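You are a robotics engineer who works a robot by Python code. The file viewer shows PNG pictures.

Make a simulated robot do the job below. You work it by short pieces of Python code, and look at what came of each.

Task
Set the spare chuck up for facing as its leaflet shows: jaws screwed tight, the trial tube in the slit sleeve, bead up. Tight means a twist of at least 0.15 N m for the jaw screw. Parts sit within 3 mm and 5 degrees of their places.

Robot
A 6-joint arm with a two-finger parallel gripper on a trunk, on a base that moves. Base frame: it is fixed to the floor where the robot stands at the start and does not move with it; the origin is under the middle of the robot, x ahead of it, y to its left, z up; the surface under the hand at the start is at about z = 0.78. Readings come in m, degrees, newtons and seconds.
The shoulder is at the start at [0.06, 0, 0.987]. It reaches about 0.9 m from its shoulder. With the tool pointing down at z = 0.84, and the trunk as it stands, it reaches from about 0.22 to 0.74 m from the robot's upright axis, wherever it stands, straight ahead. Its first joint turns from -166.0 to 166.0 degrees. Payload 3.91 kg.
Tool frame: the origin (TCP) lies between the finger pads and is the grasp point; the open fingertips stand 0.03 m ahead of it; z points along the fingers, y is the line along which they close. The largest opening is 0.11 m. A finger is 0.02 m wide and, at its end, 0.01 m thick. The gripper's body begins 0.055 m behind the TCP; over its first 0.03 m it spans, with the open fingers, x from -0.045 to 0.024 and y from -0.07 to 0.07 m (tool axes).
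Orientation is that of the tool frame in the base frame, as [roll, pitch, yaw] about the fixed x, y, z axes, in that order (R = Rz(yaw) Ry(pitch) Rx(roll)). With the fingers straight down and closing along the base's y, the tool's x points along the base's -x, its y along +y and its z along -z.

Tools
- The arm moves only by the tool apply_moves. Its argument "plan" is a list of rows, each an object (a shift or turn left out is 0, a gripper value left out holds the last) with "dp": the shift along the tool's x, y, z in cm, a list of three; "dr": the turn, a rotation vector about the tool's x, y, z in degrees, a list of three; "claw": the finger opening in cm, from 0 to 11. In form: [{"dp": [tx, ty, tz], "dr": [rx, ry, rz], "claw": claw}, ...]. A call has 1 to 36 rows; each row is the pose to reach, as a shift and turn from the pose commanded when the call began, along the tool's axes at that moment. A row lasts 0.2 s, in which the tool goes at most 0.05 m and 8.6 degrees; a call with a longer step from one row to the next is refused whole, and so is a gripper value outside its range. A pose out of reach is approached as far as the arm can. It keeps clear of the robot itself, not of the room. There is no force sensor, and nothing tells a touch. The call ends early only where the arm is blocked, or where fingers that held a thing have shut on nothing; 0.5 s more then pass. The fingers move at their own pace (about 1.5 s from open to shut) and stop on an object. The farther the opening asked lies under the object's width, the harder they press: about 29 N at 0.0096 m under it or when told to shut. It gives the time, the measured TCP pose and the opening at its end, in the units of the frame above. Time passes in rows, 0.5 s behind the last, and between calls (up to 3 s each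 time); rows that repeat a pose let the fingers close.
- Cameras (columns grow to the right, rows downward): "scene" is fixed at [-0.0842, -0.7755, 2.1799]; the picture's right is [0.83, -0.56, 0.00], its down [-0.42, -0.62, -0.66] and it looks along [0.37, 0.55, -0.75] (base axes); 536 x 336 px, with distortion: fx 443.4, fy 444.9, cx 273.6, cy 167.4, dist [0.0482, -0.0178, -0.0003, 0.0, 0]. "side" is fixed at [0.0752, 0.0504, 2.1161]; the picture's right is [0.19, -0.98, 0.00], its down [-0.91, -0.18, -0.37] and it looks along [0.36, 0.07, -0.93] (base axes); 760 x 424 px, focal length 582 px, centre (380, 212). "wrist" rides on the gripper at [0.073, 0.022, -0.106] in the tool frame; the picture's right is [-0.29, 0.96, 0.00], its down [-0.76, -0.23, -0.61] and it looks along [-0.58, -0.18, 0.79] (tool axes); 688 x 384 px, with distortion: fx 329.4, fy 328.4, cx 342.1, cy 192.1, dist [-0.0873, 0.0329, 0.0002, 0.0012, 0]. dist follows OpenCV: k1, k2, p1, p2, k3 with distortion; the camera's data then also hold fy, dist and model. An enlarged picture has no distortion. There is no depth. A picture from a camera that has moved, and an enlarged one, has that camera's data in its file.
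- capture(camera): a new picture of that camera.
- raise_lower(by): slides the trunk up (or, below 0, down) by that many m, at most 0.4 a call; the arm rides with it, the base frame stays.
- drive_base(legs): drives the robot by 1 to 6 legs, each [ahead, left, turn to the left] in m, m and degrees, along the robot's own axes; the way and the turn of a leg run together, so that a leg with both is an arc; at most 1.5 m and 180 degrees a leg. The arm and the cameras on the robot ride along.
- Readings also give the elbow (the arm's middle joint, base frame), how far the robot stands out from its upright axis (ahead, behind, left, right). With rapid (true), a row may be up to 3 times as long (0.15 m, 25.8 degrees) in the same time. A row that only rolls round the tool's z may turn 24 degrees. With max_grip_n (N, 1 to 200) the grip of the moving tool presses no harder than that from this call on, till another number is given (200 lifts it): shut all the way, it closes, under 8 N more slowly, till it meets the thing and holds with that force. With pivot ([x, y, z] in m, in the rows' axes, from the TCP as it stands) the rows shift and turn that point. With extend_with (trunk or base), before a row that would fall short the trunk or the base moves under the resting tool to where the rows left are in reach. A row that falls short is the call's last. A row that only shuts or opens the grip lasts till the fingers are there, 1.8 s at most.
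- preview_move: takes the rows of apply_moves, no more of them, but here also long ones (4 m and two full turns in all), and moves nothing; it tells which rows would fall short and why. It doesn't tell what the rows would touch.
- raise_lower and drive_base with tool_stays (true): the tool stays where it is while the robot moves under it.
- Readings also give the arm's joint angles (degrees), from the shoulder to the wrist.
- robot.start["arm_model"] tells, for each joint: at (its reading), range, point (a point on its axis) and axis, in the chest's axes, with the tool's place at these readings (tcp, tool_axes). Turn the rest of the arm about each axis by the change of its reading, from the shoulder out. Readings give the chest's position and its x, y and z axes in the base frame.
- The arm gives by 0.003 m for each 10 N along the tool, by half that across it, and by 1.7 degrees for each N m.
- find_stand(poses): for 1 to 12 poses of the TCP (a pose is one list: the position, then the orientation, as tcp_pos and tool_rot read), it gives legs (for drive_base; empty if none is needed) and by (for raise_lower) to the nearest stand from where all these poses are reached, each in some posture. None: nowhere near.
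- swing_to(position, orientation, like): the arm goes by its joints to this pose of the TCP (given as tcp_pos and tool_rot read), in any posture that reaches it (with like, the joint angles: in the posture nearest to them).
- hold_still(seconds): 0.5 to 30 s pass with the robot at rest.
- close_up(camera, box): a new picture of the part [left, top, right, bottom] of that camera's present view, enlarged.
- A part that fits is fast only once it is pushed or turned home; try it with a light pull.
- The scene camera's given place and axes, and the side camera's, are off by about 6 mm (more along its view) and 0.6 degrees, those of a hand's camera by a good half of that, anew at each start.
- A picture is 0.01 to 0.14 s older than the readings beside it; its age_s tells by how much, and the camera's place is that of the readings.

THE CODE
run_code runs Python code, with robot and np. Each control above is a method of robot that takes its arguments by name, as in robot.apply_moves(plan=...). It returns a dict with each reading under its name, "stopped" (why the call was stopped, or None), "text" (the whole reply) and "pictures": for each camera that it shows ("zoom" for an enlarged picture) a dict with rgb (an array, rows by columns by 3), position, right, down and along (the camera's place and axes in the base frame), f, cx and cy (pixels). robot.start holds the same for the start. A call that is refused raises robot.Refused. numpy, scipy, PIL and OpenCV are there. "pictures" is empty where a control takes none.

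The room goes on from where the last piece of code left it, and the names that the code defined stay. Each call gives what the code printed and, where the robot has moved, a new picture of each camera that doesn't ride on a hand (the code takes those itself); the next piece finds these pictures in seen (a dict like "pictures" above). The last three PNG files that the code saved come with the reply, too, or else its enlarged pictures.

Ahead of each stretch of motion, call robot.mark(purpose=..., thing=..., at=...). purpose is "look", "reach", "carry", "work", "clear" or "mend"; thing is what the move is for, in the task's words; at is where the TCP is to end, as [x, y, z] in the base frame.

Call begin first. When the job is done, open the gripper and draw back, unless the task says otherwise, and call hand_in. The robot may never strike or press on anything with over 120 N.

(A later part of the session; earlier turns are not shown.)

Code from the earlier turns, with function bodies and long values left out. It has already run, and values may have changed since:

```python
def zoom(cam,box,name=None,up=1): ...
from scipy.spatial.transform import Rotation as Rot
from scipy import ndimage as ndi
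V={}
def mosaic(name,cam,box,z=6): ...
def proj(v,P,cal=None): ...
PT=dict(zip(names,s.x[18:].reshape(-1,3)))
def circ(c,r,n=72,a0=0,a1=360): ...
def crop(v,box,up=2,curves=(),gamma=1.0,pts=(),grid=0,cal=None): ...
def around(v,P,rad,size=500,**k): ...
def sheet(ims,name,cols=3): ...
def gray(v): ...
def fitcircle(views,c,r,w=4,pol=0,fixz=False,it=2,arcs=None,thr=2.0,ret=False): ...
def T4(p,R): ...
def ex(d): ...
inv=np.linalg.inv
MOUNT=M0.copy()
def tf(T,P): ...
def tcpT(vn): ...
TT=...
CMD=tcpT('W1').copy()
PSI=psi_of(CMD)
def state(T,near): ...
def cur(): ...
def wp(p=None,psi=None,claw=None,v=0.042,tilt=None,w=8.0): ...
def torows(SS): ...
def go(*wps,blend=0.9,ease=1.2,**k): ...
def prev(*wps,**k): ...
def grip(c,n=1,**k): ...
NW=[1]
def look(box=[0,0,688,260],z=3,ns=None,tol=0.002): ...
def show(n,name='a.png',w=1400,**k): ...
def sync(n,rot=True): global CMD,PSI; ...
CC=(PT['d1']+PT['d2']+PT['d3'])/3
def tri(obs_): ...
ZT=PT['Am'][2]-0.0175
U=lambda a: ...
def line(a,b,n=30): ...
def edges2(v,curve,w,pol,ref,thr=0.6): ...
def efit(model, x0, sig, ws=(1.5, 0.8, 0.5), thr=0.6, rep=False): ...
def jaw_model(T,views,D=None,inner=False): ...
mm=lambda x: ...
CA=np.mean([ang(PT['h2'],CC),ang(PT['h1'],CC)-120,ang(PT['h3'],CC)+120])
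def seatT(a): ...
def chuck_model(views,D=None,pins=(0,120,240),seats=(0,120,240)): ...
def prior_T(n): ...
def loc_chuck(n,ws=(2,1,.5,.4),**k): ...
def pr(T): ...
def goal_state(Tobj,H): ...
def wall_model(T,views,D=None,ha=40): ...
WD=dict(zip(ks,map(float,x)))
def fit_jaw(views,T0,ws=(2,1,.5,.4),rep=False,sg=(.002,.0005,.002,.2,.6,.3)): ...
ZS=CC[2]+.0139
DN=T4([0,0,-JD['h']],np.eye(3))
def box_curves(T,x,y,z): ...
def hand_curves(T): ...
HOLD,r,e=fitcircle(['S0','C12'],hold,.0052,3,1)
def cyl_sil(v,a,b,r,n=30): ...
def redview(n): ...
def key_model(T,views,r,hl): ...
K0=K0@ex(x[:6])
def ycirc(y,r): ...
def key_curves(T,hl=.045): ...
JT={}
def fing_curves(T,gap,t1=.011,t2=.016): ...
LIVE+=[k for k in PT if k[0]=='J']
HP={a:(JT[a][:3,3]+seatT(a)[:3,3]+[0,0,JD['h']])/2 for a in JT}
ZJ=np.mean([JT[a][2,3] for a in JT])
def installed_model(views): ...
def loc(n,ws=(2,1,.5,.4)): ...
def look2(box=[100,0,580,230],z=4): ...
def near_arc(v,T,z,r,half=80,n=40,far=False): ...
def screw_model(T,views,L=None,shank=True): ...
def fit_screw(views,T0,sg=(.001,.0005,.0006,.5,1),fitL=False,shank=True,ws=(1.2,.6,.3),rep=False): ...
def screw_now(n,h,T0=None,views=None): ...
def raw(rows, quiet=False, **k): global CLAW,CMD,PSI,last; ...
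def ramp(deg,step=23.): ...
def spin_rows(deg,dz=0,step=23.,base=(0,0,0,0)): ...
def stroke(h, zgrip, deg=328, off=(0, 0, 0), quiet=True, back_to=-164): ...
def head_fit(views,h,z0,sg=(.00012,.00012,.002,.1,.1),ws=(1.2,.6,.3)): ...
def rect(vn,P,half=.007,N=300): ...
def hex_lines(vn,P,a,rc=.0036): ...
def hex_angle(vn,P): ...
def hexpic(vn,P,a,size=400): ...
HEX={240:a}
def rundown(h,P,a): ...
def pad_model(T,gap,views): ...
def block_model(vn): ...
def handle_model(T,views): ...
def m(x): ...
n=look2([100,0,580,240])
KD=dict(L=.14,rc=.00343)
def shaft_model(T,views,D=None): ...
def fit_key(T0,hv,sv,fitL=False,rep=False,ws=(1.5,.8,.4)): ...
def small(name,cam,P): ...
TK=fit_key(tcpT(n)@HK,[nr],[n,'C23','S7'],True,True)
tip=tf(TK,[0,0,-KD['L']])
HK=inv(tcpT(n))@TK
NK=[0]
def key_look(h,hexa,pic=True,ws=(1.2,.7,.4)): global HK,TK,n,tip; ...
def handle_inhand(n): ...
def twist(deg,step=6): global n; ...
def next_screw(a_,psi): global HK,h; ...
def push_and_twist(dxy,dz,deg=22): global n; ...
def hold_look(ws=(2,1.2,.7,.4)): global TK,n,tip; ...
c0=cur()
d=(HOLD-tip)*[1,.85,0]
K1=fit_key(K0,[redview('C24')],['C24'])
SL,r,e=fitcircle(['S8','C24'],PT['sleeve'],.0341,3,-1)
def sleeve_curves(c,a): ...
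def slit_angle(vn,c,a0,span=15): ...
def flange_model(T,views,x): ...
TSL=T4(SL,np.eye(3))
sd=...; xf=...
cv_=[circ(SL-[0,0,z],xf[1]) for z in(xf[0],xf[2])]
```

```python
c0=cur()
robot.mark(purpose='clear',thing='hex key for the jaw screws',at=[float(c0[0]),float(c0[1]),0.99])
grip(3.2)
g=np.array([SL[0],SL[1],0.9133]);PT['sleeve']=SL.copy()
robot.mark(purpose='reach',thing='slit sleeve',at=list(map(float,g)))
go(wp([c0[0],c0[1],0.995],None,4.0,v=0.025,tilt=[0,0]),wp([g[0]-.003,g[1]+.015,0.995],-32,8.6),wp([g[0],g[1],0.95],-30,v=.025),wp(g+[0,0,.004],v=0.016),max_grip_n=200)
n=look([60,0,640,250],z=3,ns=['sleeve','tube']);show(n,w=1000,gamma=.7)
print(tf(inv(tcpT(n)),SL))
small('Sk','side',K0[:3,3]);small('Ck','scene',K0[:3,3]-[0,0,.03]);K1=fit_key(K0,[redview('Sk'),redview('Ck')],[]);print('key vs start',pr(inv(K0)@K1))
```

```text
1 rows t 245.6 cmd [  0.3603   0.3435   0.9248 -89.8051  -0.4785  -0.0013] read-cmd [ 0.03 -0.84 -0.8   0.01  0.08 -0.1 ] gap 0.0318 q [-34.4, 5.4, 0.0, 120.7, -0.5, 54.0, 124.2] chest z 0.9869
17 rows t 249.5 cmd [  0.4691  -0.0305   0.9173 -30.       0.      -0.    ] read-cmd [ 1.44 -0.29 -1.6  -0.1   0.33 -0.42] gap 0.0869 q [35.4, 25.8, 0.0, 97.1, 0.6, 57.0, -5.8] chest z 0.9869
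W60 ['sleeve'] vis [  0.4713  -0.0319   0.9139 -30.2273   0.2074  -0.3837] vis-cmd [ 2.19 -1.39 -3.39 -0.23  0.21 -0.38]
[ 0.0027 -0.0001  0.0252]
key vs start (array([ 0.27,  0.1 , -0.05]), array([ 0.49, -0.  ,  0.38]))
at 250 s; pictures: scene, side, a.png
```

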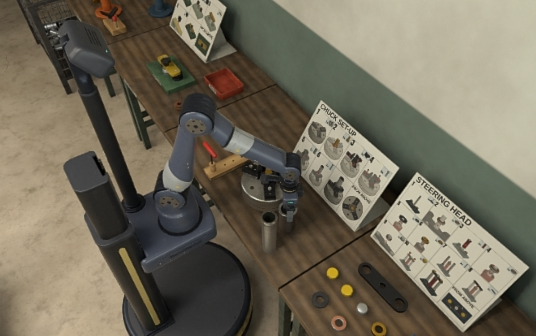

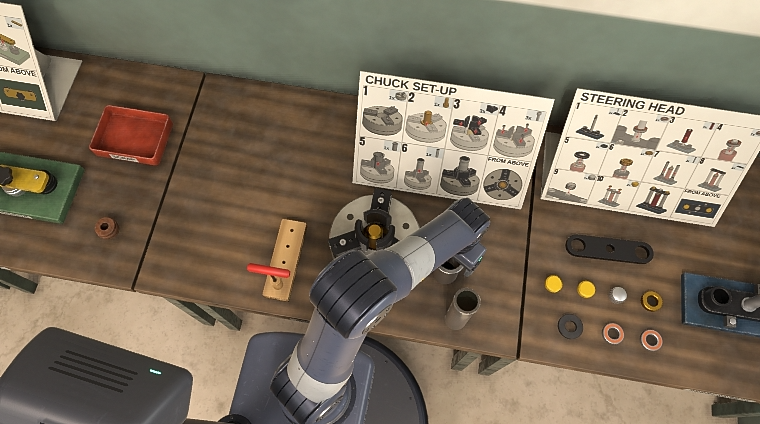

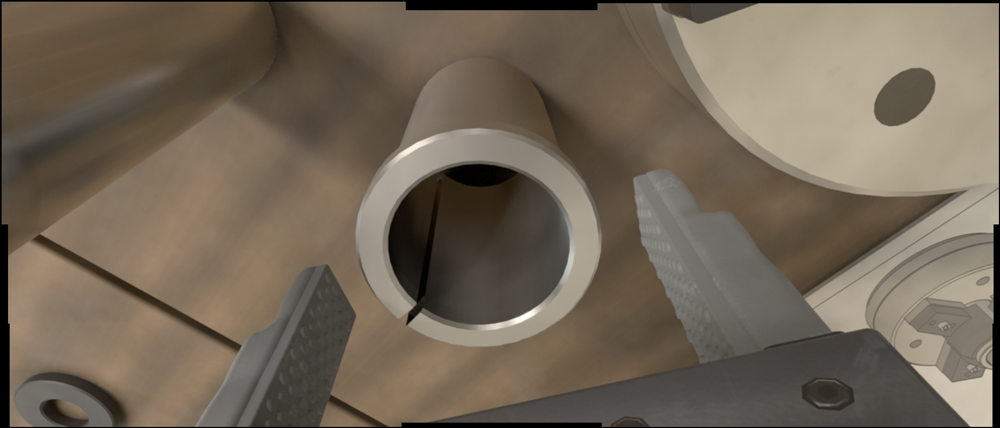

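```python
SLD=dict(r1=.027,r2=.0328,ri=.0255,ci=.0015,ro=.034,co=.0012,rb=.030,zb=.1081)
def sleeve_model(T,views,D=None,bottom=True):
    D=D or SLD;L=[]
    for v in views:
        L+=[(v,tf(T,circ([0,0,0],D['r1'],90,0,356)),0,T[:3,3]),(v,tf(T,circ([0,0,0],D['r2'],90,0,356)),0,T[:3,3]),near_arc(v,T,-D['ci'],D['ri'],90,50,far=True),near_arc(v,T,-D['co'],D['ro'],110,60)]
        if bottom: L+=[near_arc(v,T,-D['zb'],D['rb'],70,60)]+cyl_sil(v,tf(T,[0,0,-.03]),tf(T,[0,0,-.104]),D['rb'],40)
    return L
V[n]['T']=prior_T(n)@MOUNT
ks=list(SLD);T0=prior_T(n)
def m(x):
    V[n]['T']=T0@ex(x[:6])@MOUNT
    return chuck_model([n],pins=(),seats=())+sleeve_model(T4(SL+x[6:9]+[0,0,.001],np.eye(3)),[n,'S8','C24','W0','W1','W3','W16'],dict(zip(ks,x[9:])))
x,sd=efit(m,np.r_[np.zeros(9),list(SLD.values())],[.0006]*3+[np.radians(.07)]*3+[.0005]*3+[.0005]*8,(1.5,.7,.4,.3));mm_=m(x)
SLD=dict(zip(ks,map(float,x[9:])));SLT=SL+x[6:9]+[0,0,.001];print(x[:6],SLT,{k:round(v*1e3,2) for k,v in SLD.items()},state(tcpT(n),PSI),tf(inv(tcpT(n)),SLT))
around(n,SLT-[0,0,.015],.06,800,curves=[q[1] for q in mm_ if q[0]==n],gamma=.7).save('a.png')
```

```text
[-0.0004  0.0001 -0.0003  0.0001  0.0007 -0.0006] [ 0.469  -0.0305  0.8901] {'r1': 26.52, 'r2': 33.01, 'ri': 25.29, 'ci': 1.41, 'ro': 34.02, 'co': 1.18, 'rb': 30.05, 'zb': 108.39} [  0.4708  -0.0315   0.9151 -30.1283   0.2879  -0.3439] [ 0.0021 -0.0003  0.025 ]
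at 250 s; pictures: a.png
```

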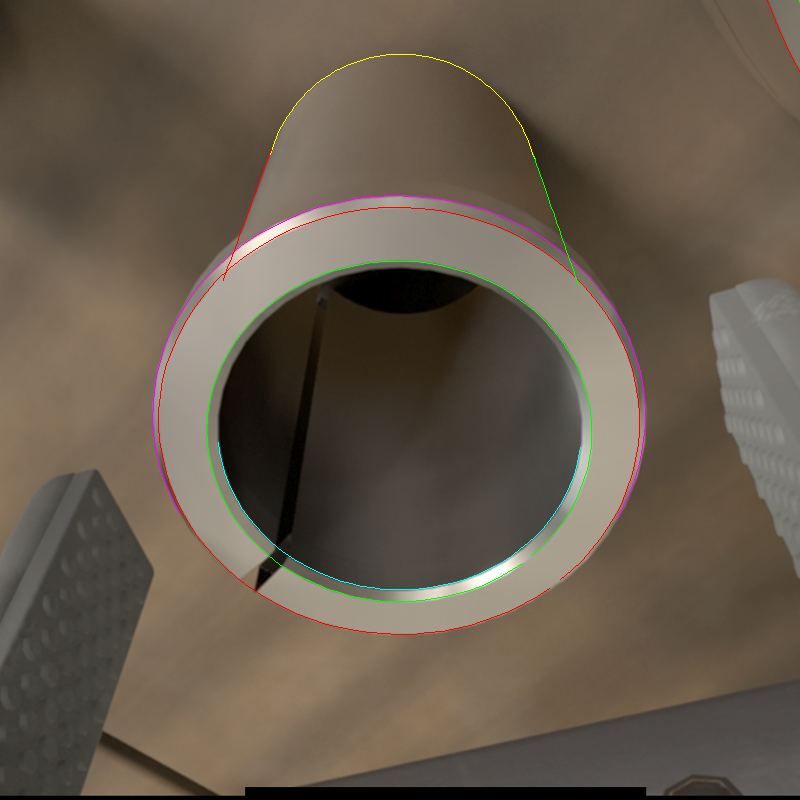

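```python
sync(n)
g=np.array([SLT[0],SLT[1],0.9135])
go(wp(g,-30,7.6,v=0.004,tilt=[.1,-.1]),ease=0.6);grip(0)
LIVE.remove('sleeve')
def fit_sleeve(views,T0,sg=(.002,.002,.001,1,1),ws=(2,1,.5,.3),bottom=True):
    x,sd=efit(lambda x:sleeve_model(T0@ex(np.r_[x,0]),views,bottom=bottom),np.zeros(5),[*sg[:3],*np.radians(sg[3:])],ws);return T0@ex(np.r_[x,0])
n=look2([172,0,688,240],3)
TS=fit_sleeve([n],T4(SLT,np.eye(3)));print(pr(inv(T4(SLT,np.eye(3)))@TS),tf(inv(tcpT(n)),TS[:3,3]));HSL=inv(tcpT(n))@TS
around(n,SLT-[0,0,.015],.06,500,gamma=.7).save('a.png')
```

```text
2 rows t 250.5 cmd [  0.469   -0.0305   0.9135 -30.       0.1     -0.1   ] read-cmd [-2.61  1.31  0.4  -0.1  -0.1   0.1 ] gap 0.0761 q [35.3, 25.6, 0.0, 97.8, 0.0, 56.6, -5.3] chest z 0.9869
1 rows t 251.6 cmd [  0.469   -0.0305   0.9135 -30.       0.1     -0.1   ] read-cmd [-0.61  0.71 -0.5   0.   -0.04  0.41] gap 0.0676 q [35.2, 25.7, 0.0, 97.4, -0.1, 57.1, -5.5] chest z 0.9869
W61 loc dx [-0.45 -0.04 -0.49] [-0.01  0.04 -0.1 ] vis [  0.4685  -0.0304   0.9137 -29.8233   0.038    0.289 ] vis-cmd [-0.46  0.14  0.2   0.18 -0.06  0.39]
(array([-0.08,  0.01, -0.23]), array([0.01, 0.01, 0.  ])) [-0.0005  0.0001  0.0238]
at 252 s; pictures: scene, side, a.png
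```

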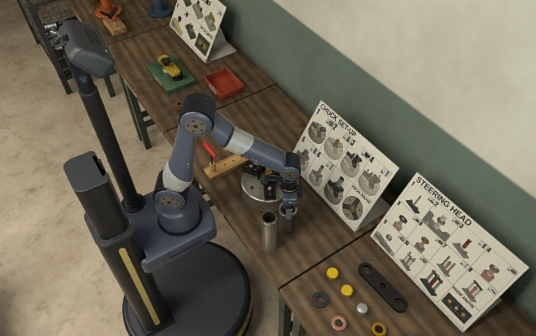

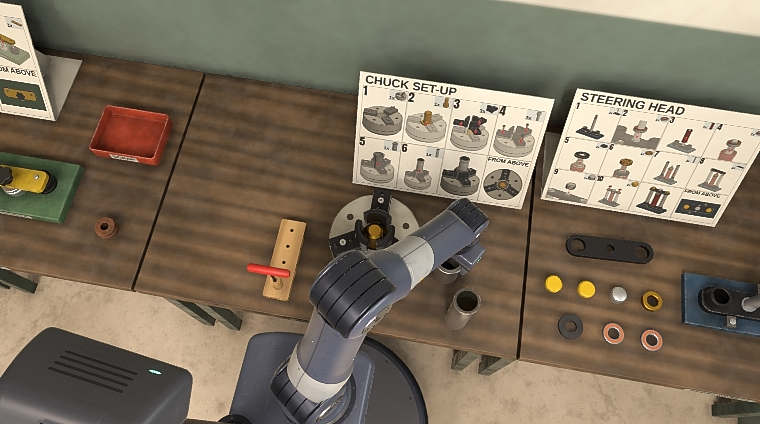

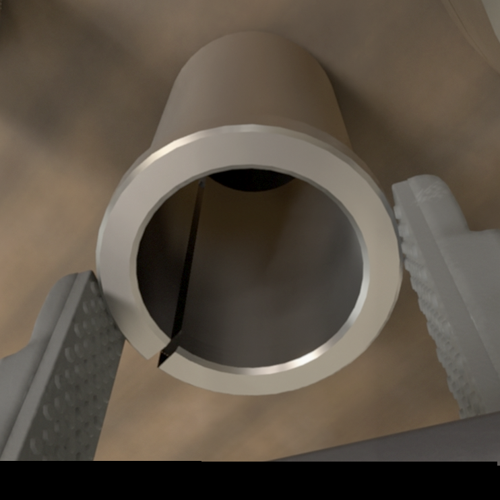

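```python
a_s=slit_angle(n,TS[:3,3],-91.5);print(a_s)
SC=CC+[.00035,-.00015,0];ZW=ZS+WD['H'];print(SC,ZW)
dpsi=(CA-180)-(-91.5)
c0=cur();zh=ZW+.007+.1097+.0238
robot.mark(purpose='carry',thing='slit sleeve',at=[float(SC[0]),float(SC[1]),0.959])
go(wp(c0[:3]+[0,0,.015],v=.012),wp([c0[0],c0[1],zh+.016],c0[3]-40,v=.028),wp([SC[0],SC[1],zh+.016],c0[3]+dpsi,v=.028),wp([SC[0],SC[1],zh],v=.012),blend=.7)
n=look2([100,0,580,240],3)
mosaic('C25','scene',[225,125,314,211]);mosaic('S9','side',[315,180,441,290])
def sl_report(views,bottom=True):
    global TS,bot,HSL
    TS=fit_sleeve(views,tcpT(n)@HSL,bottom=bottom);bot=tf(TS,[0,0,-.1097]);H2=inv(tcpT(n))@TS
    print('in hand',pr(inv(HSL)@H2),'bottom-target',np.round((bot-[SC[0],SC[1],ZW])*1e3,2),'top',np.round((TS[:3,3]-[SC[0],SC[1],ZW])*1e3,2),'slit',slit_angle(n,TS[:3,3],CA-180)-a_s-91.5);HSL=H2
    sheet([around(v,tf(TS,[0,0,-.06]) if bottom else TS[:3,3],.075,500,curves=[q[1] for q in sleeve_model(TS,[v],bottom=bottom)],gamma=.7) for v in views],'a.png')
sl_report([n,'C25','S9'])
```

```text
-91.99999999999979
[0.4987 0.1421 0.8581] 0.9275820547586611
16 rows t 255.1 cmd [   0.4987    0.1421    1.0681 -117.745     0.1      -0.1   ] read-cmd [-0.91  2.04 -0.28  0.25  0.03  0.14] gap 0.0676 q [9.1, 9.1, 0.0, 89.1, 0.2, 81.8, 108.2] chest z 0.9869
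W62 loc dx [-0.49  0.96  0.24] [ 0.05 -0.12 -0.01] vis [   0.4987    0.1427    1.0679 -117.4811    0.0793    0.1701] vis-cmd [-0.02  0.68 -0.13  0.26 -0.02  0.27]
in hand (array([ 0.08, -0.08, -0.31]), array([-0.22, -0.51,  0.  ])) bottom-target [-1.02 -1.26  6.52] top [ -0.3    0.11 116.21] slit -179.0449948038874
at 255 s; pictures: scene, side, a.png
```

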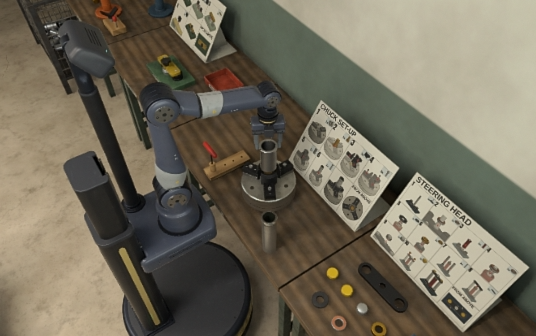

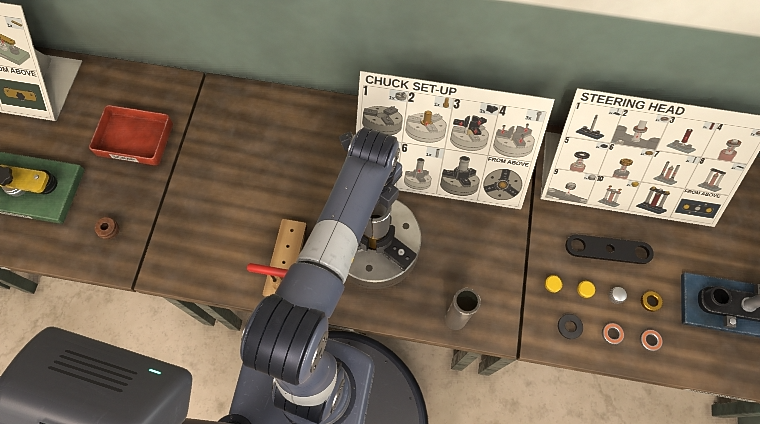

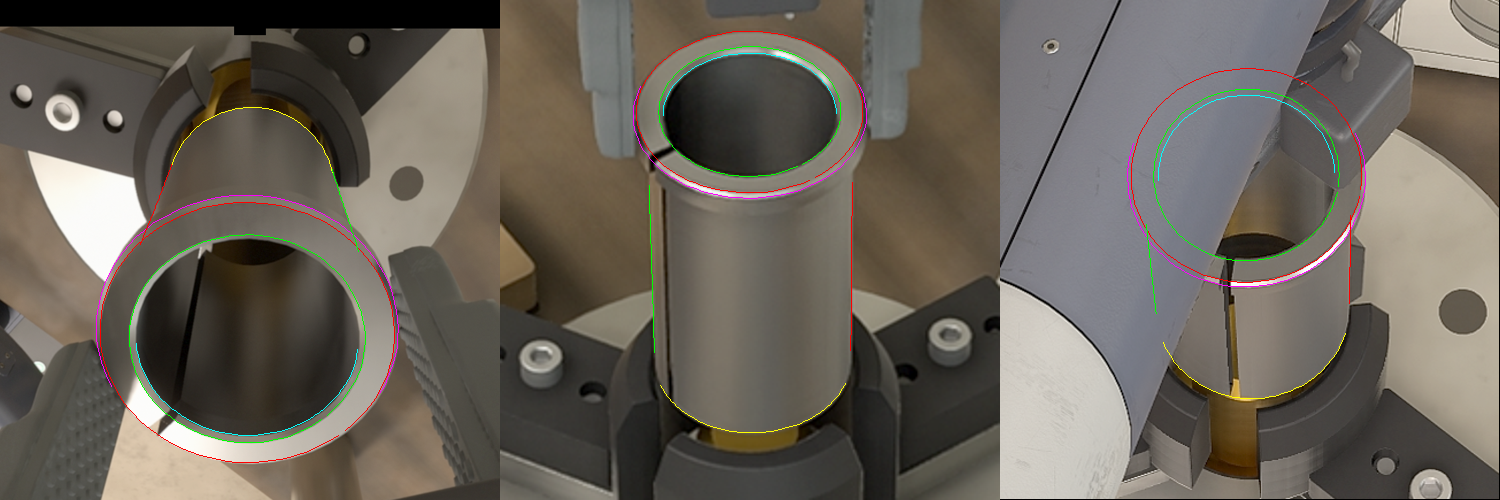

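```python
sync(n)
def upright_state(TS,H,xy,ztop):
    z=TS[:3,2];ax=np.cross(z,[0,0,1]);R=Rot.from_rotvec(ax/np.linalg.norm(ax)*np.arcsin(np.linalg.norm(ax))).as_matrix()
    return state(T4([xy[0],xy[1],ztop],R@TS[:3,:3])@inv(H),PSI)
gs=upright_state(TS,HSL,SC,ZW+.008);print(gs);gp=gs[:3]
go(wp(gp+[0,0,.1035],gs[3]-.2,v=.004,tilt=gs[4:6]),wp(gp+[0,0,.095],v=.005),wp(gp+[0,0,.06],v=.012),blend=.5,ease=.8)
n=look2([100,0,580,240],3)
mosaic('C25','scene',[225,135,314,211]);mosaic('S9','side',[315,180,441,290])
sl_report([n,'C25','S9'],False)
```

```text
[   0.4988    0.1423    0.9597 -117.4798    0.7962   -0.2103]
7 rows t 256.9 cmd [   0.4988    0.1423    1.0197 -117.6798    0.7962   -0.2103] read-cmd [-0.12  0.98 -0.54 -0.22 -0.22  0.02] gap 0.0676 q [9.3, 11.4, 0.0, 95.3, 0.6, 73.2, 108.3] chest z 0.9869
W63 loc dx [ 0.19  0.28 -0.25] [ 0.05 -0.16  0.02] vis [   0.4992    0.143     1.0194 -117.9355    0.4256   -0.0926] vis-cmd [ 0.35  0.69 -0.31 -0.26 -0.37  0.12]
in hand (array([ 0.01, -0.01, -0.01]), array([-0.04,  0.17,  0.  ])) bottom-target [ -0.03   0.14 -42.02] top [ 0.28  0.52 67.68] slit -179.74499480388732
at 257 s; pictures: scene, side, a.png
```

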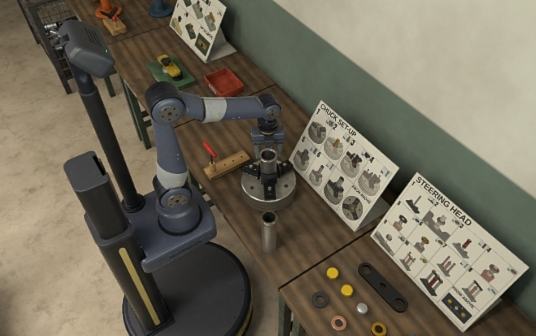

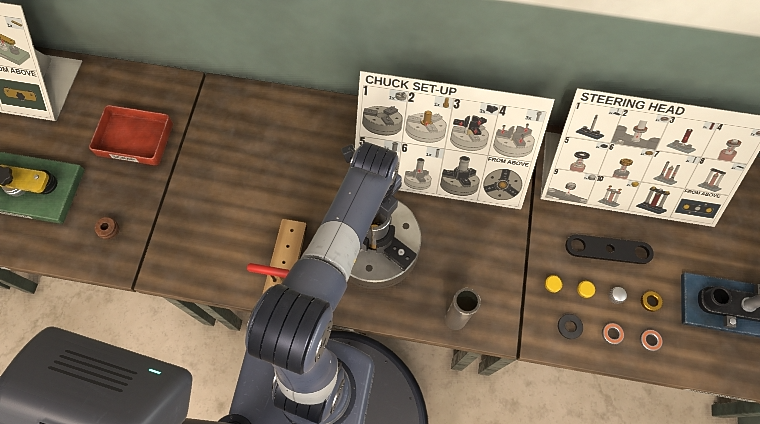

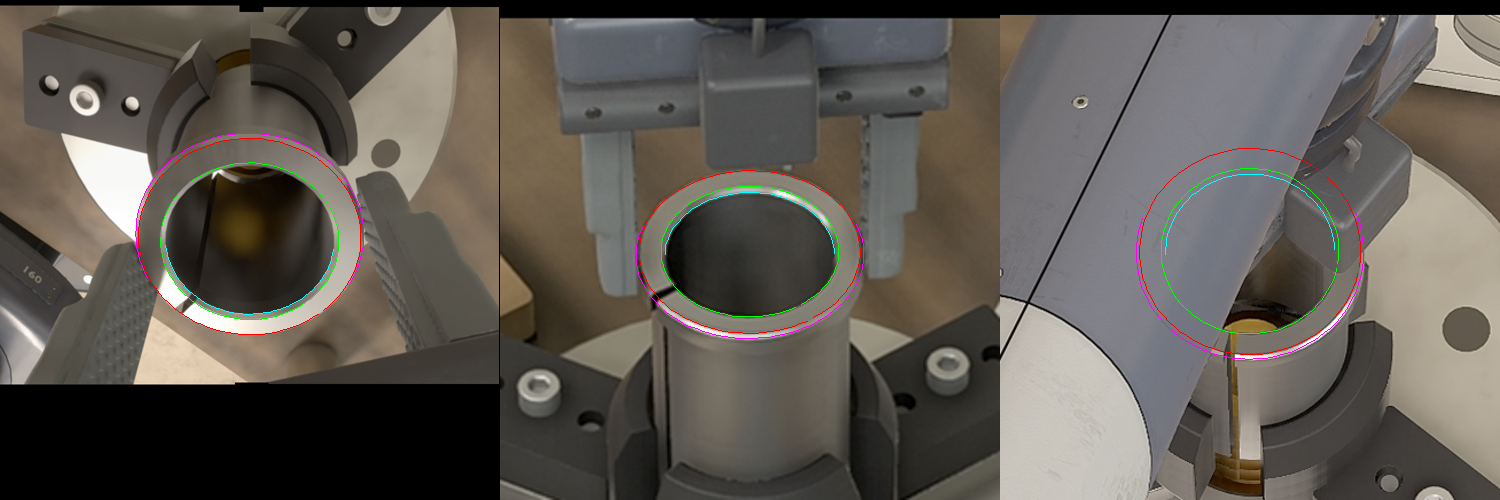

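```python
q=gp+[-.0002,-.0003,0]
go(wp(q+[0,0,.008],-117.3,v=.012),wp(q-[0,0,.0016],v=.004),blend=.5,ease=.8)
n=look2([100,0,580,240],3)
mosaic('C25','scene',[225,145,314,211]);mosaic('S9','side',[315,180,441,290])
sl_report([n,'C25','S9'],False)
around('C25',TS[:3,3]-[0,0,.01],.05,700,gamma=.7).save('b.png')
```

```text
8 rows t 258.7 cmd [   0.4986    0.142     0.9581 -117.3       0.7962   -0.2103] read-cmd [-1.52  0.98  1.46  0.   -0.22  0.02] gap 0.0676 q [9.5, 15.8, 0.0, 101.4, 0.8, 62.7, 107.4] chest z 0.987
W64 loc dx [ 0.59  1.31 -0.97] [ 0.03 -0.17  0.04] vis [   0.4983    0.1426    0.9599 -117.3846    0.4633   -0.082 ] vis-cmd [-0.33  0.56  1.78 -0.08 -0.33  0.13]
in hand (array([-0.05,  0.05,  0.06]), array([ 0.03, -0.15,  0.  ])) bottom-target [  -0.81   -0.44 -101.47] top [-0.54  0.16  8.23] slit -178.44499480388737
at 259 s; pictures: scene, side, a.png, b.png
```

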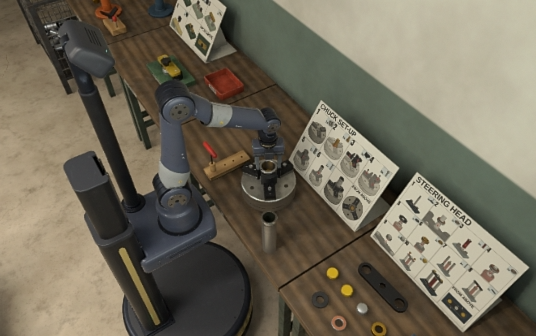

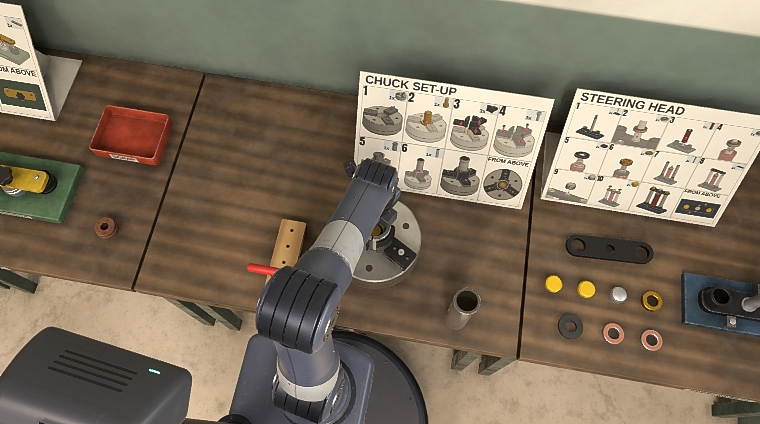

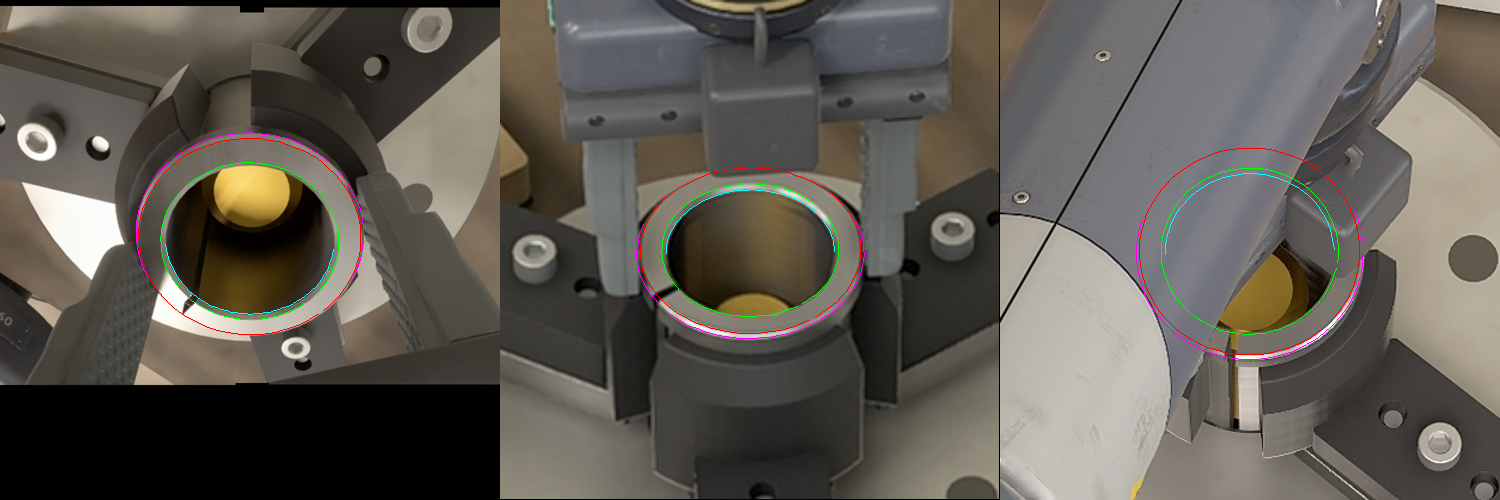

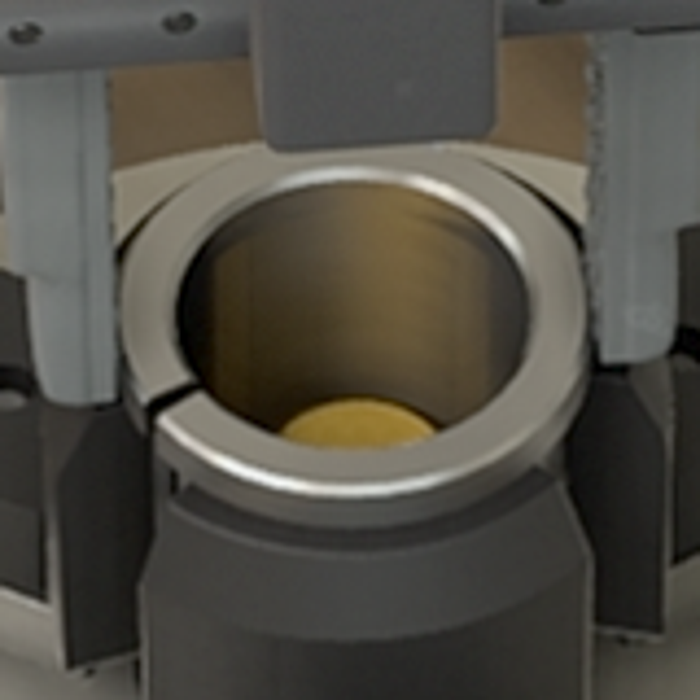

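```python
TBD=dict(ri=.021,rt=.0255,rB=.0272,zB=.003,rb=.0248,zb=.188)
def tube_model(T,views,D=None,bottom=True):
    D=D or TBD;L=[]
    for v in views:
        L+=[(v,tf(T,circ([0,0,0],D['ri'],90,0,356)),1,T[:3,3]),near_arc(v,T,0,D['rt'],50,40,far=True)]
        if bottom: L+=[near_arc(v,T,-D['zb'],D['rb'],70,60)]+cyl_sil(v,tf(T,[0,0,-.07]),tf(T,[0,0,-.183]),D['rb'],60)
        else: L+=cyl_sil(v,tf(T,[0,0,-.045]),tf(T,[0,0,-.072]),D['rb'],30)
    return L
TU=PT['tube'].copy();ks=list(TBD)
x,sd=efit(lambda x:tube_model(T4(TU+x[:3],np.eye(3)),['S8','C24','W0','W11','W13','C9'],dict(zip(ks,x[3:]))),np.r_[0,0,0,list(TBD.values())],[.0003]*3+[.001]*6,(1.2,.7,.4));TU+=x[:3];TBD=dict(zip(ks,map(float,x[3:])));print(TU,{k:round(v*1e3,2) for k,v in TBD.items()})
c0=cur()
robot.mark(purpose='clear',thing='slit sleeve',at=[float(c0[0]),float(c0[1]),1.0])
grip(8.0)
g=np.array([TU[0],TU[1],0.9665])
robot.mark(purpose='reach',thing='trial tube',at=list(map(float,g)))
go(wp([c0[0],c0[1],0.995],None,8.0,v=0.022,tilt=[.2,0]),wp([.42,.02,1.035],-117.3),wp([g[0],g[1],1.035],v=.035),wp(g+[0,0,.004],v=0.018))
NW[0]+=1;n='W%d'%NW[0];v=mosaic(n,'wrist',[60,0,640,260],3);v['cmd']=cur();T0=prior_T(n)
def m(x):
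    V[n]['T']=T0@ex(x)@MOUNT
    return tube_model(T4(TU,np.eye(3)),[n])
x,sd=efit(m,np.zeros(6),[.0006]*3+[np.radians(.07)]*3,(2,1,.5,.3));mm_=m(x);print(x,state(tcpT(n),PSI),tf(inv(tcpT(n)),TU))
around(n,TU-[0,0,.025],.055,600,curves=[q[1] for q in mm_],gamma=.7).save('a.png')
mosaic('C26','scene',[225,145,314,211]);mosaic('S10','side',[315,180,441,290])
TSL=fit_sleeve(['C26','S10'],T4([SC[0],SC[1],ZW+.008],np.eye(3)),sg=(.001,.001,.001,.3,.3),bottom=False,ws=(1,.6,.4));print('sleeve',(TSL[:3,3]-[CC[0],CC[1],ZW])*1e3,TSL[:3,2],slit_angle('S10',TSL[:3,3],CA-180),CA-180)
around('S10',TSL[:3,3],.05,600,gamma=.7).save('b.png')
```

```text
[ 0.3632 -0.0707  0.9693] {'ri': 20.96, 'rt': 26.22, 'rB': 27.2, 'zB': 3.0, 'rb': 24.95, 'zb': 188.99}
1 rows t 259.3 cmd [   0.4986    0.142     0.9581 -117.3       0.7962   -0.2103] read-cmd [-1.22 -0.42  0.56  0.   -0.22  0.02] gap 0.0794 q [9.5, 16.1, 0.0, 101.6, 0.8, 62.3, 107.3] chest z 0.9869
14 rows t 262.5 cmd [   0.3632   -0.0707    0.9705 -117.3       0.2      -0.    ] read-cmd [-1.72  0.02 -0.2  -0.1  -0.02  0.13] gap 0.0794 q [51.3, 13.6, 0.0, 102.1, 0.1, 64.5, 65.9] chest z 0.9869
[0.0001 0.0005 0.     0.0006 0.0008 0.    ] [   0.362    -0.071     0.9701 -117.434     0.2265    0.134 ] [0.0008 0.0009 0.0008]
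sleeve [-0.0799 -0.1641  8.1815] [-0.0042 -0.0001  1.    ] -179.84499480388712 -179.2449948038863
at 263 s; pictures: scene, side, a.png, b.png
```

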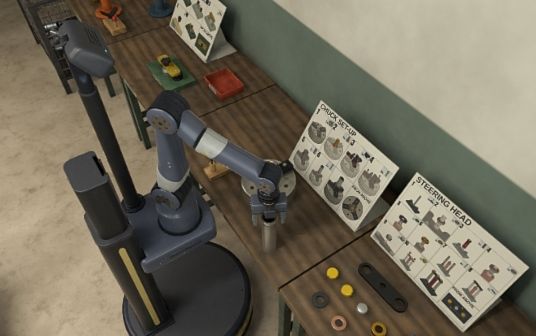

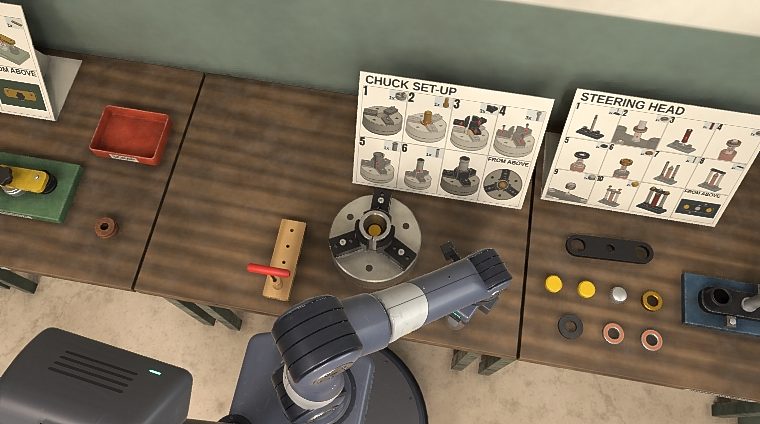

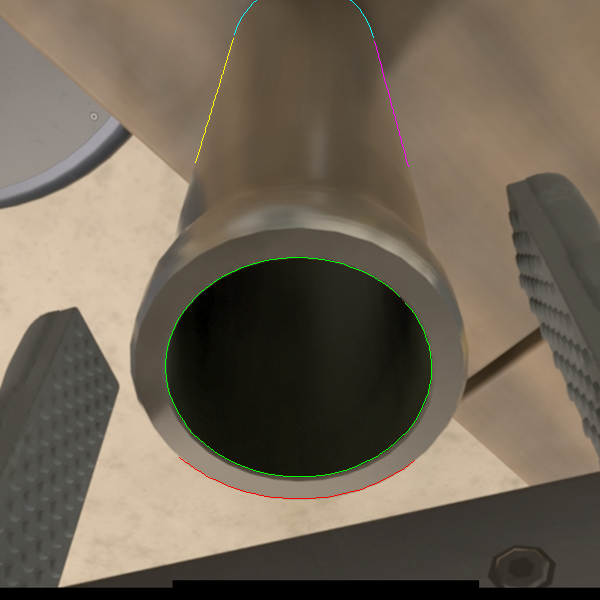

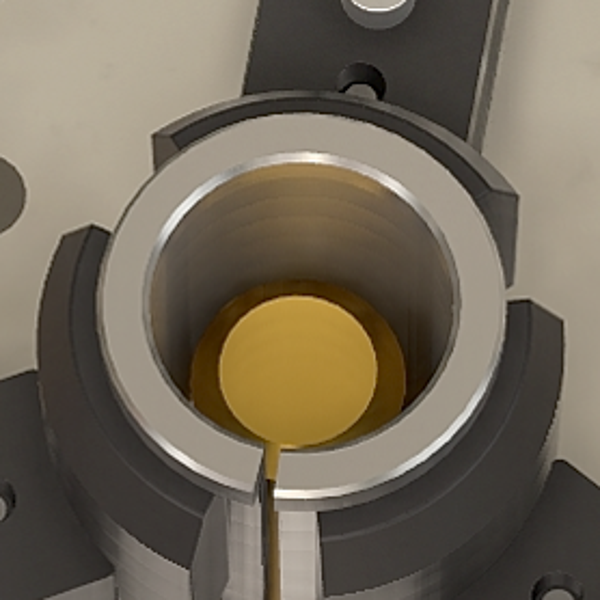

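```python
sync(n)
go(wp(g,None,6.4,v=0.004,tilt=[.1,.05]),ease=0.9);grip(0)
LIVE.remove('tube')
HT=inv(CMD)@T4(TU,np.eye(3));ST=TSL[:3,3].copy();LT=TU[2]-ZT
c0=cur();zh=ST[2]+.007+LT-(TU[2]-g[2])
robot.mark(purpose='carry',thing='trial tube',at=[float(ST[0]),float(ST[1]),1.01])
go(wp(c0[:3]+[0,0,.015],v=.012),wp([c0[0],c0[1],zh+.014],v=.03),wp([ST[0],ST[1],zh+.016],v=.03),wp([ST[0],ST[1],zh],v=.012),blend=.8)
def tu_report(bottom=True):
    global n,TT,bot,HT
    n=look2([100,0,580,260],3);mosaic('C27','scene',[225,110,314,211]);mosaic('S11','side',[315,180,441,290]);views=[n,'C27','S11']
    T0=tcpT(n)@HT
    x,sd=efit(lambda x:tube_model(T0@ex(np.r_[x,0]),views,bottom=bottom),np.zeros(5),[.002,.002,.001,.02,.02],(2.5,1.2,.6,.4));TT=T0@ex(np.r_[x,0])
    bot=tf(TT,[0,0,-LT]);H2=inv(tcpT(n))@TT
    print('in hand',pr(inv(HT)@H2),'bottom-target',np.round((bot-ST)*1e3,2),'top',np.round((TT[:3,3]-ST)*1e3,2));HT=H2
    sheet([around(v,tf(TT,[0,0,-.1 if bottom else -.04]),.1,500,curves=[q[1] for q in tube_model(TT,[v],bottom=bottom)],gamma=.7) for v in views],'a.png')
tu_report()
```

```text
2 rows t 263.3 cmd [   0.3632   -0.0707    0.9665 -117.434     0.1       0.05  ] read-cmd [-1.22 -0.28  0.9   0.03  0.08  0.08] gap 0.0643 q [51.1, 13.9, 0.0, 102.4, 0.1, 64.0, 66.1] chest z 0.9869
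1 rows t 264.8 cmd [   0.3632   -0.0707    0.9665 -117.434     0.1       0.05  ] read-cmd [-1.02 -0.38  0.7   0.03  0.03 -0.01] gap 0.0534 q [51.1, 13.9, 0.0, 102.4, 0.2, 63.9, 66.1] chest z 0.9869
18 rows t 269.4 cmd [   0.4983    0.142     1.1289 -117.434     0.1       0.05  ] read-cmd [-0.38  1.66  1.69  0.03 -0.1  -0.27] gap 0.053 q [9.0, 7.4, 0.0, 80.3, 0.0, 92.1, 108.2] chest z 0.9869
W66 loc dx [-0.01  0.05  0.27] [-0.02 -0.09 -0.08] vis [   0.4974    0.1433    1.1302 -117.3528   -0.1014   -0.1462] vis-cmd [-0.83  1.25  1.3   0.08 -0.2  -0.2 ]
in hand (array([-0.27, -0.6 , -0.75]), array([ 1.23, -0.78,  0.  ])) bottom-target [2.12 4.05 7.62] top [ -1.1    0.66 196.54]
at 269 s; pictures: scene, side, a.png
```

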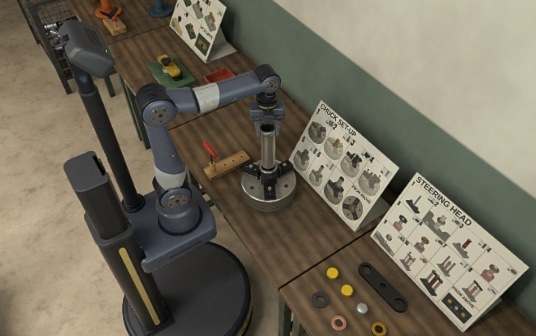

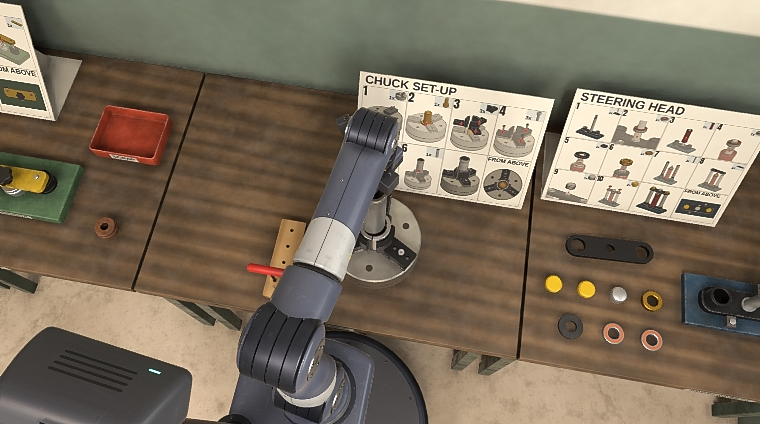

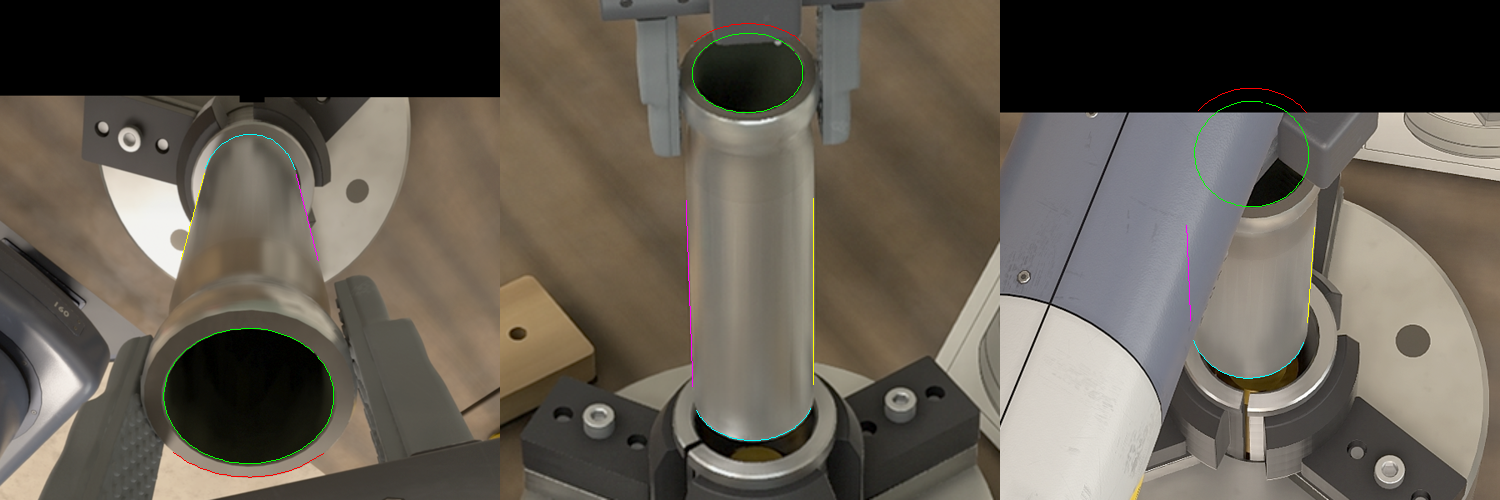

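```python
sync(n)
gs=upright_state(TT,HT,ST,ST[2]+LT);print(gs);gp=gs[:3]
go(wp(gp+[0,0,.005],gs[3],v=.002,tilt=gs[4:6],w=.8),wp(gp+[0,0,.003],v=.003),blend=.4,ease=.8)
tu_report()
sheet([around(v,ST,.04,500,curves=[q[1] for q in tube_model(TT,[v])]+[circ(ST,SLD['r1'])],gamma=.7) for v in(n,'C27','S11')],'a.png')
```

```text
[   0.4985    0.1426    1.1226 -117.3506   -1.1304    0.8312]
4 rows t 270.6 cmd [   0.4985    0.1426    1.1256 -117.3506   -1.1304    0.8312] read-cmd [ 0.69  0.61 -0.64  0.05  0.2  -0.01] gap 0.053 q [8.5, 8.2, 0.0, 80.3, -1.0, 92.2, 108.7] chest z 0.9869
W67 loc dx [ 0.64  0.52 -0.27] [-0.02 -0.08  0.01] vis [   0.499     0.1429    1.1251 -117.3325   -1.0355    0.8791] vis-cmd [ 0.53  0.32 -0.51  0.02  0.09  0.05]
in hand (array([-0.04, -0.05, -0.08]), array([-0.  , -0.01, -0.  ])) bottom-target [0.36 0.57 2.42] top [  0.5    0.26 191.4 ]
at 271 s; pictures: scene, side, a.png
```

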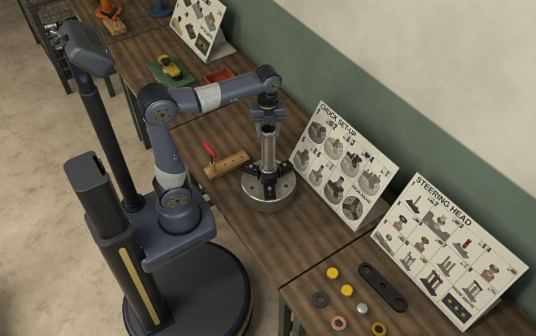

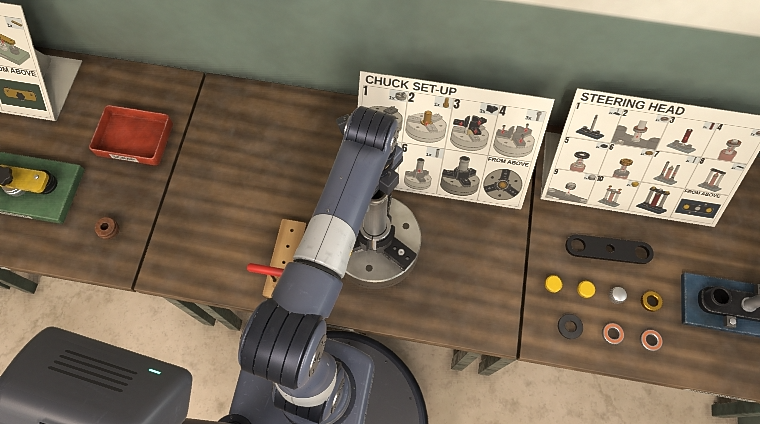

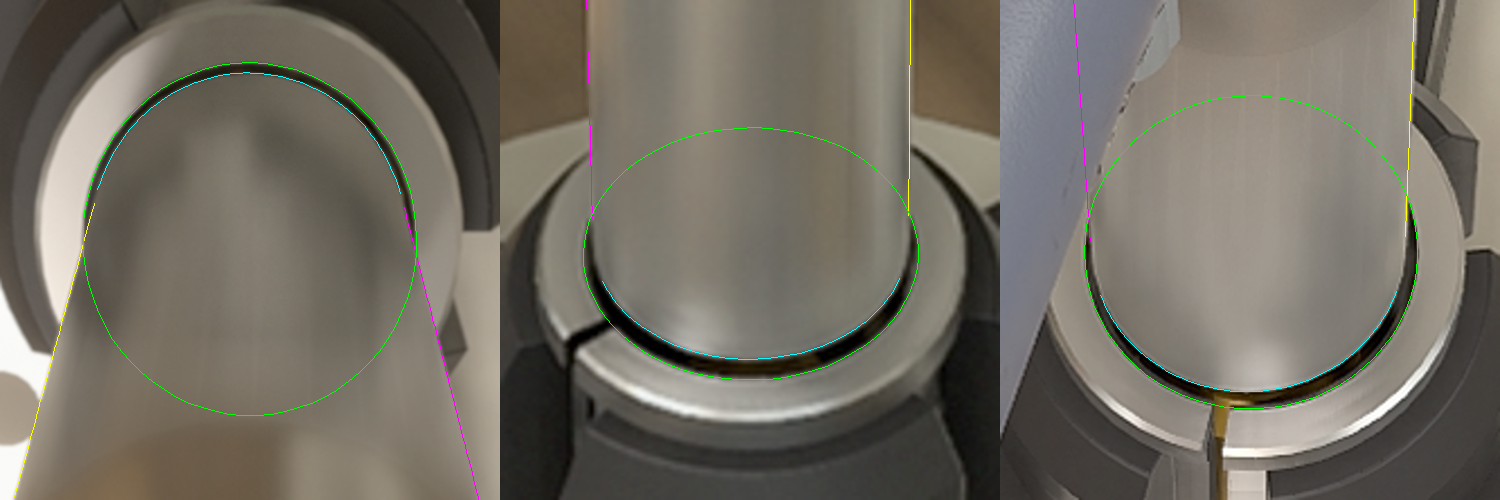

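```python
q=gp+[-.00035,-.00035,0]
go(wp(q+[0,0,.001],v=.002),wp(q-[0,0,.005],v=.003),wp(q-[0,0,.022],v=.008),blend=.4,ease=.8)
tu_report(False)
```

```text
6 rows t 272.4 cmd [   0.4982    0.1422    1.1006 -117.3506   -1.1304    0.8312] read-cmd [-0.16  0.36 -0.14  0.05  0.2  -0.01] gap 0.053 q [8.5, 8.6, 0.0, 84.2, -1.0, 87.9, 108.7] chest z 0.9869
W68 loc dx [0.28 0.73 0.04] [ 0.01 -0.14 -0.03] vis [   0.4989    0.1425    1.0999 -117.3582   -1.0332    0.897 ] vis-cmd [ 0.69  0.23 -0.73 -0.01  0.1   0.07]
in hand (array([-0.01, -0.02, -0.05]), array([-0.02,  0.12,  0.  ])) bottom-target [ -0.3    0.07 -22.85] top [  0.3   -0.19 166.13]
at 272 s; pictures: scene, side, a.png
```

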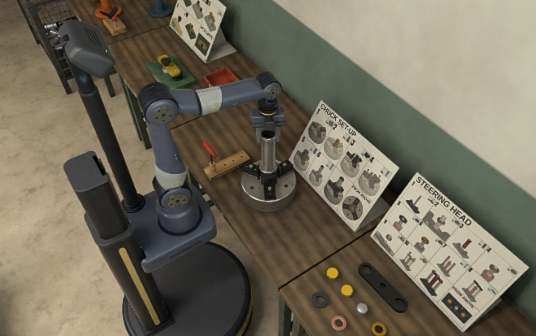

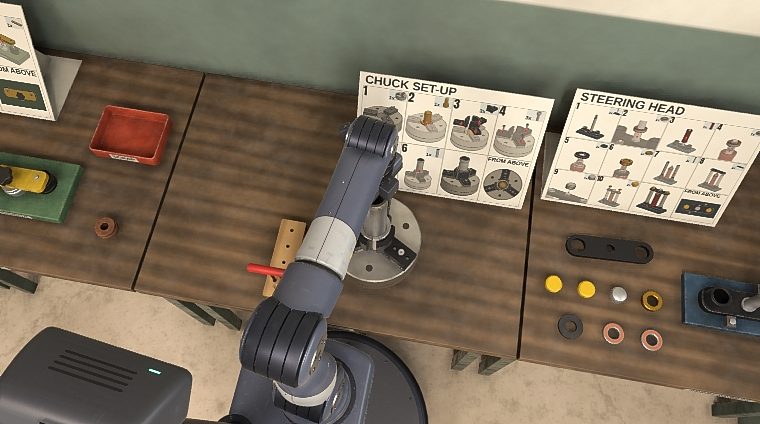

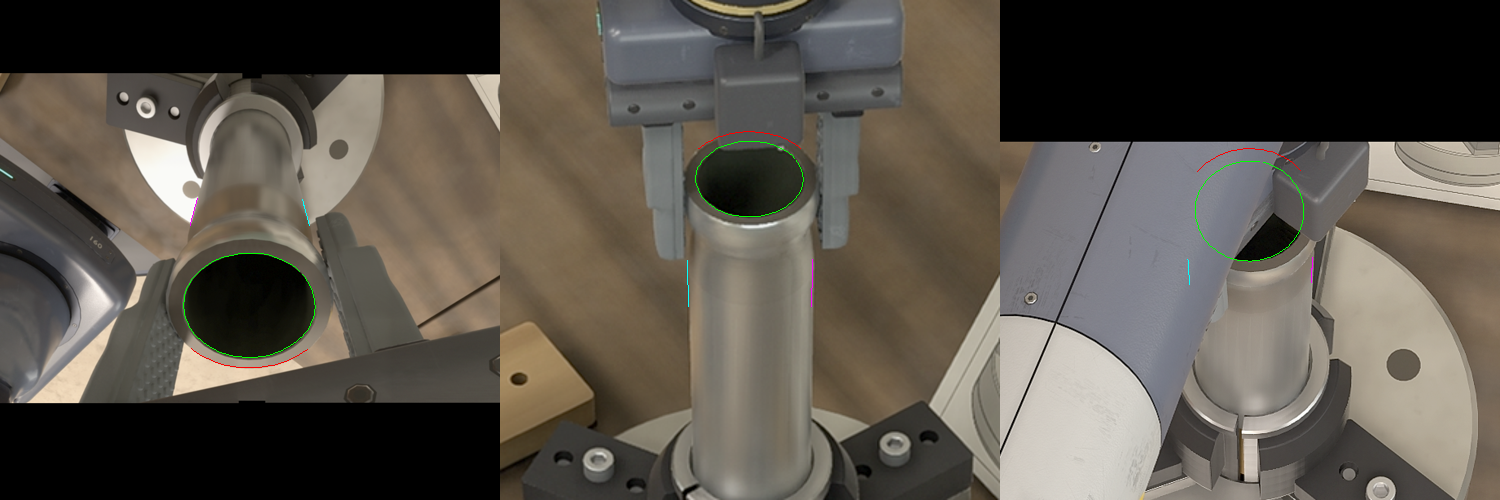

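```python
go(wp(q-[0,0,.104],v=.014),wp(q-[0,0,.1148],v=.004),blend=.5,ease=.8)
tu_report(False)
```

```text
10 rows t 274.6 cmd [   0.4982    0.1422    1.0078 -117.3506   -1.1304    0.8312] read-cmd [ 0.34  0.06  3.86  0.05  0.11 -0.19] gap 0.053 q [8.5, 12.2, 0.0, 95.9, -1.0, 72.3, 109.1] chest z 0.9872
W69 loc dx [ 0.2   0.32 -0.4 ] [ 0.03 -0.16  0.03] vis [   0.4982    0.1429    1.0112 -117.345    -1.1281    0.692 ] vis-cmd [ 0.04  0.62  3.32  0.01  0.   -0.14]
in hand (array([ 0.02,  0.05, -0.06]), array([-0.1 ,  0.01,  0.  ])) bottom-target [  -0.29   -0.13 -111.67] top [-0.35  0.26 77.32]
at 275 s; pictures: scene, side, a.png
```

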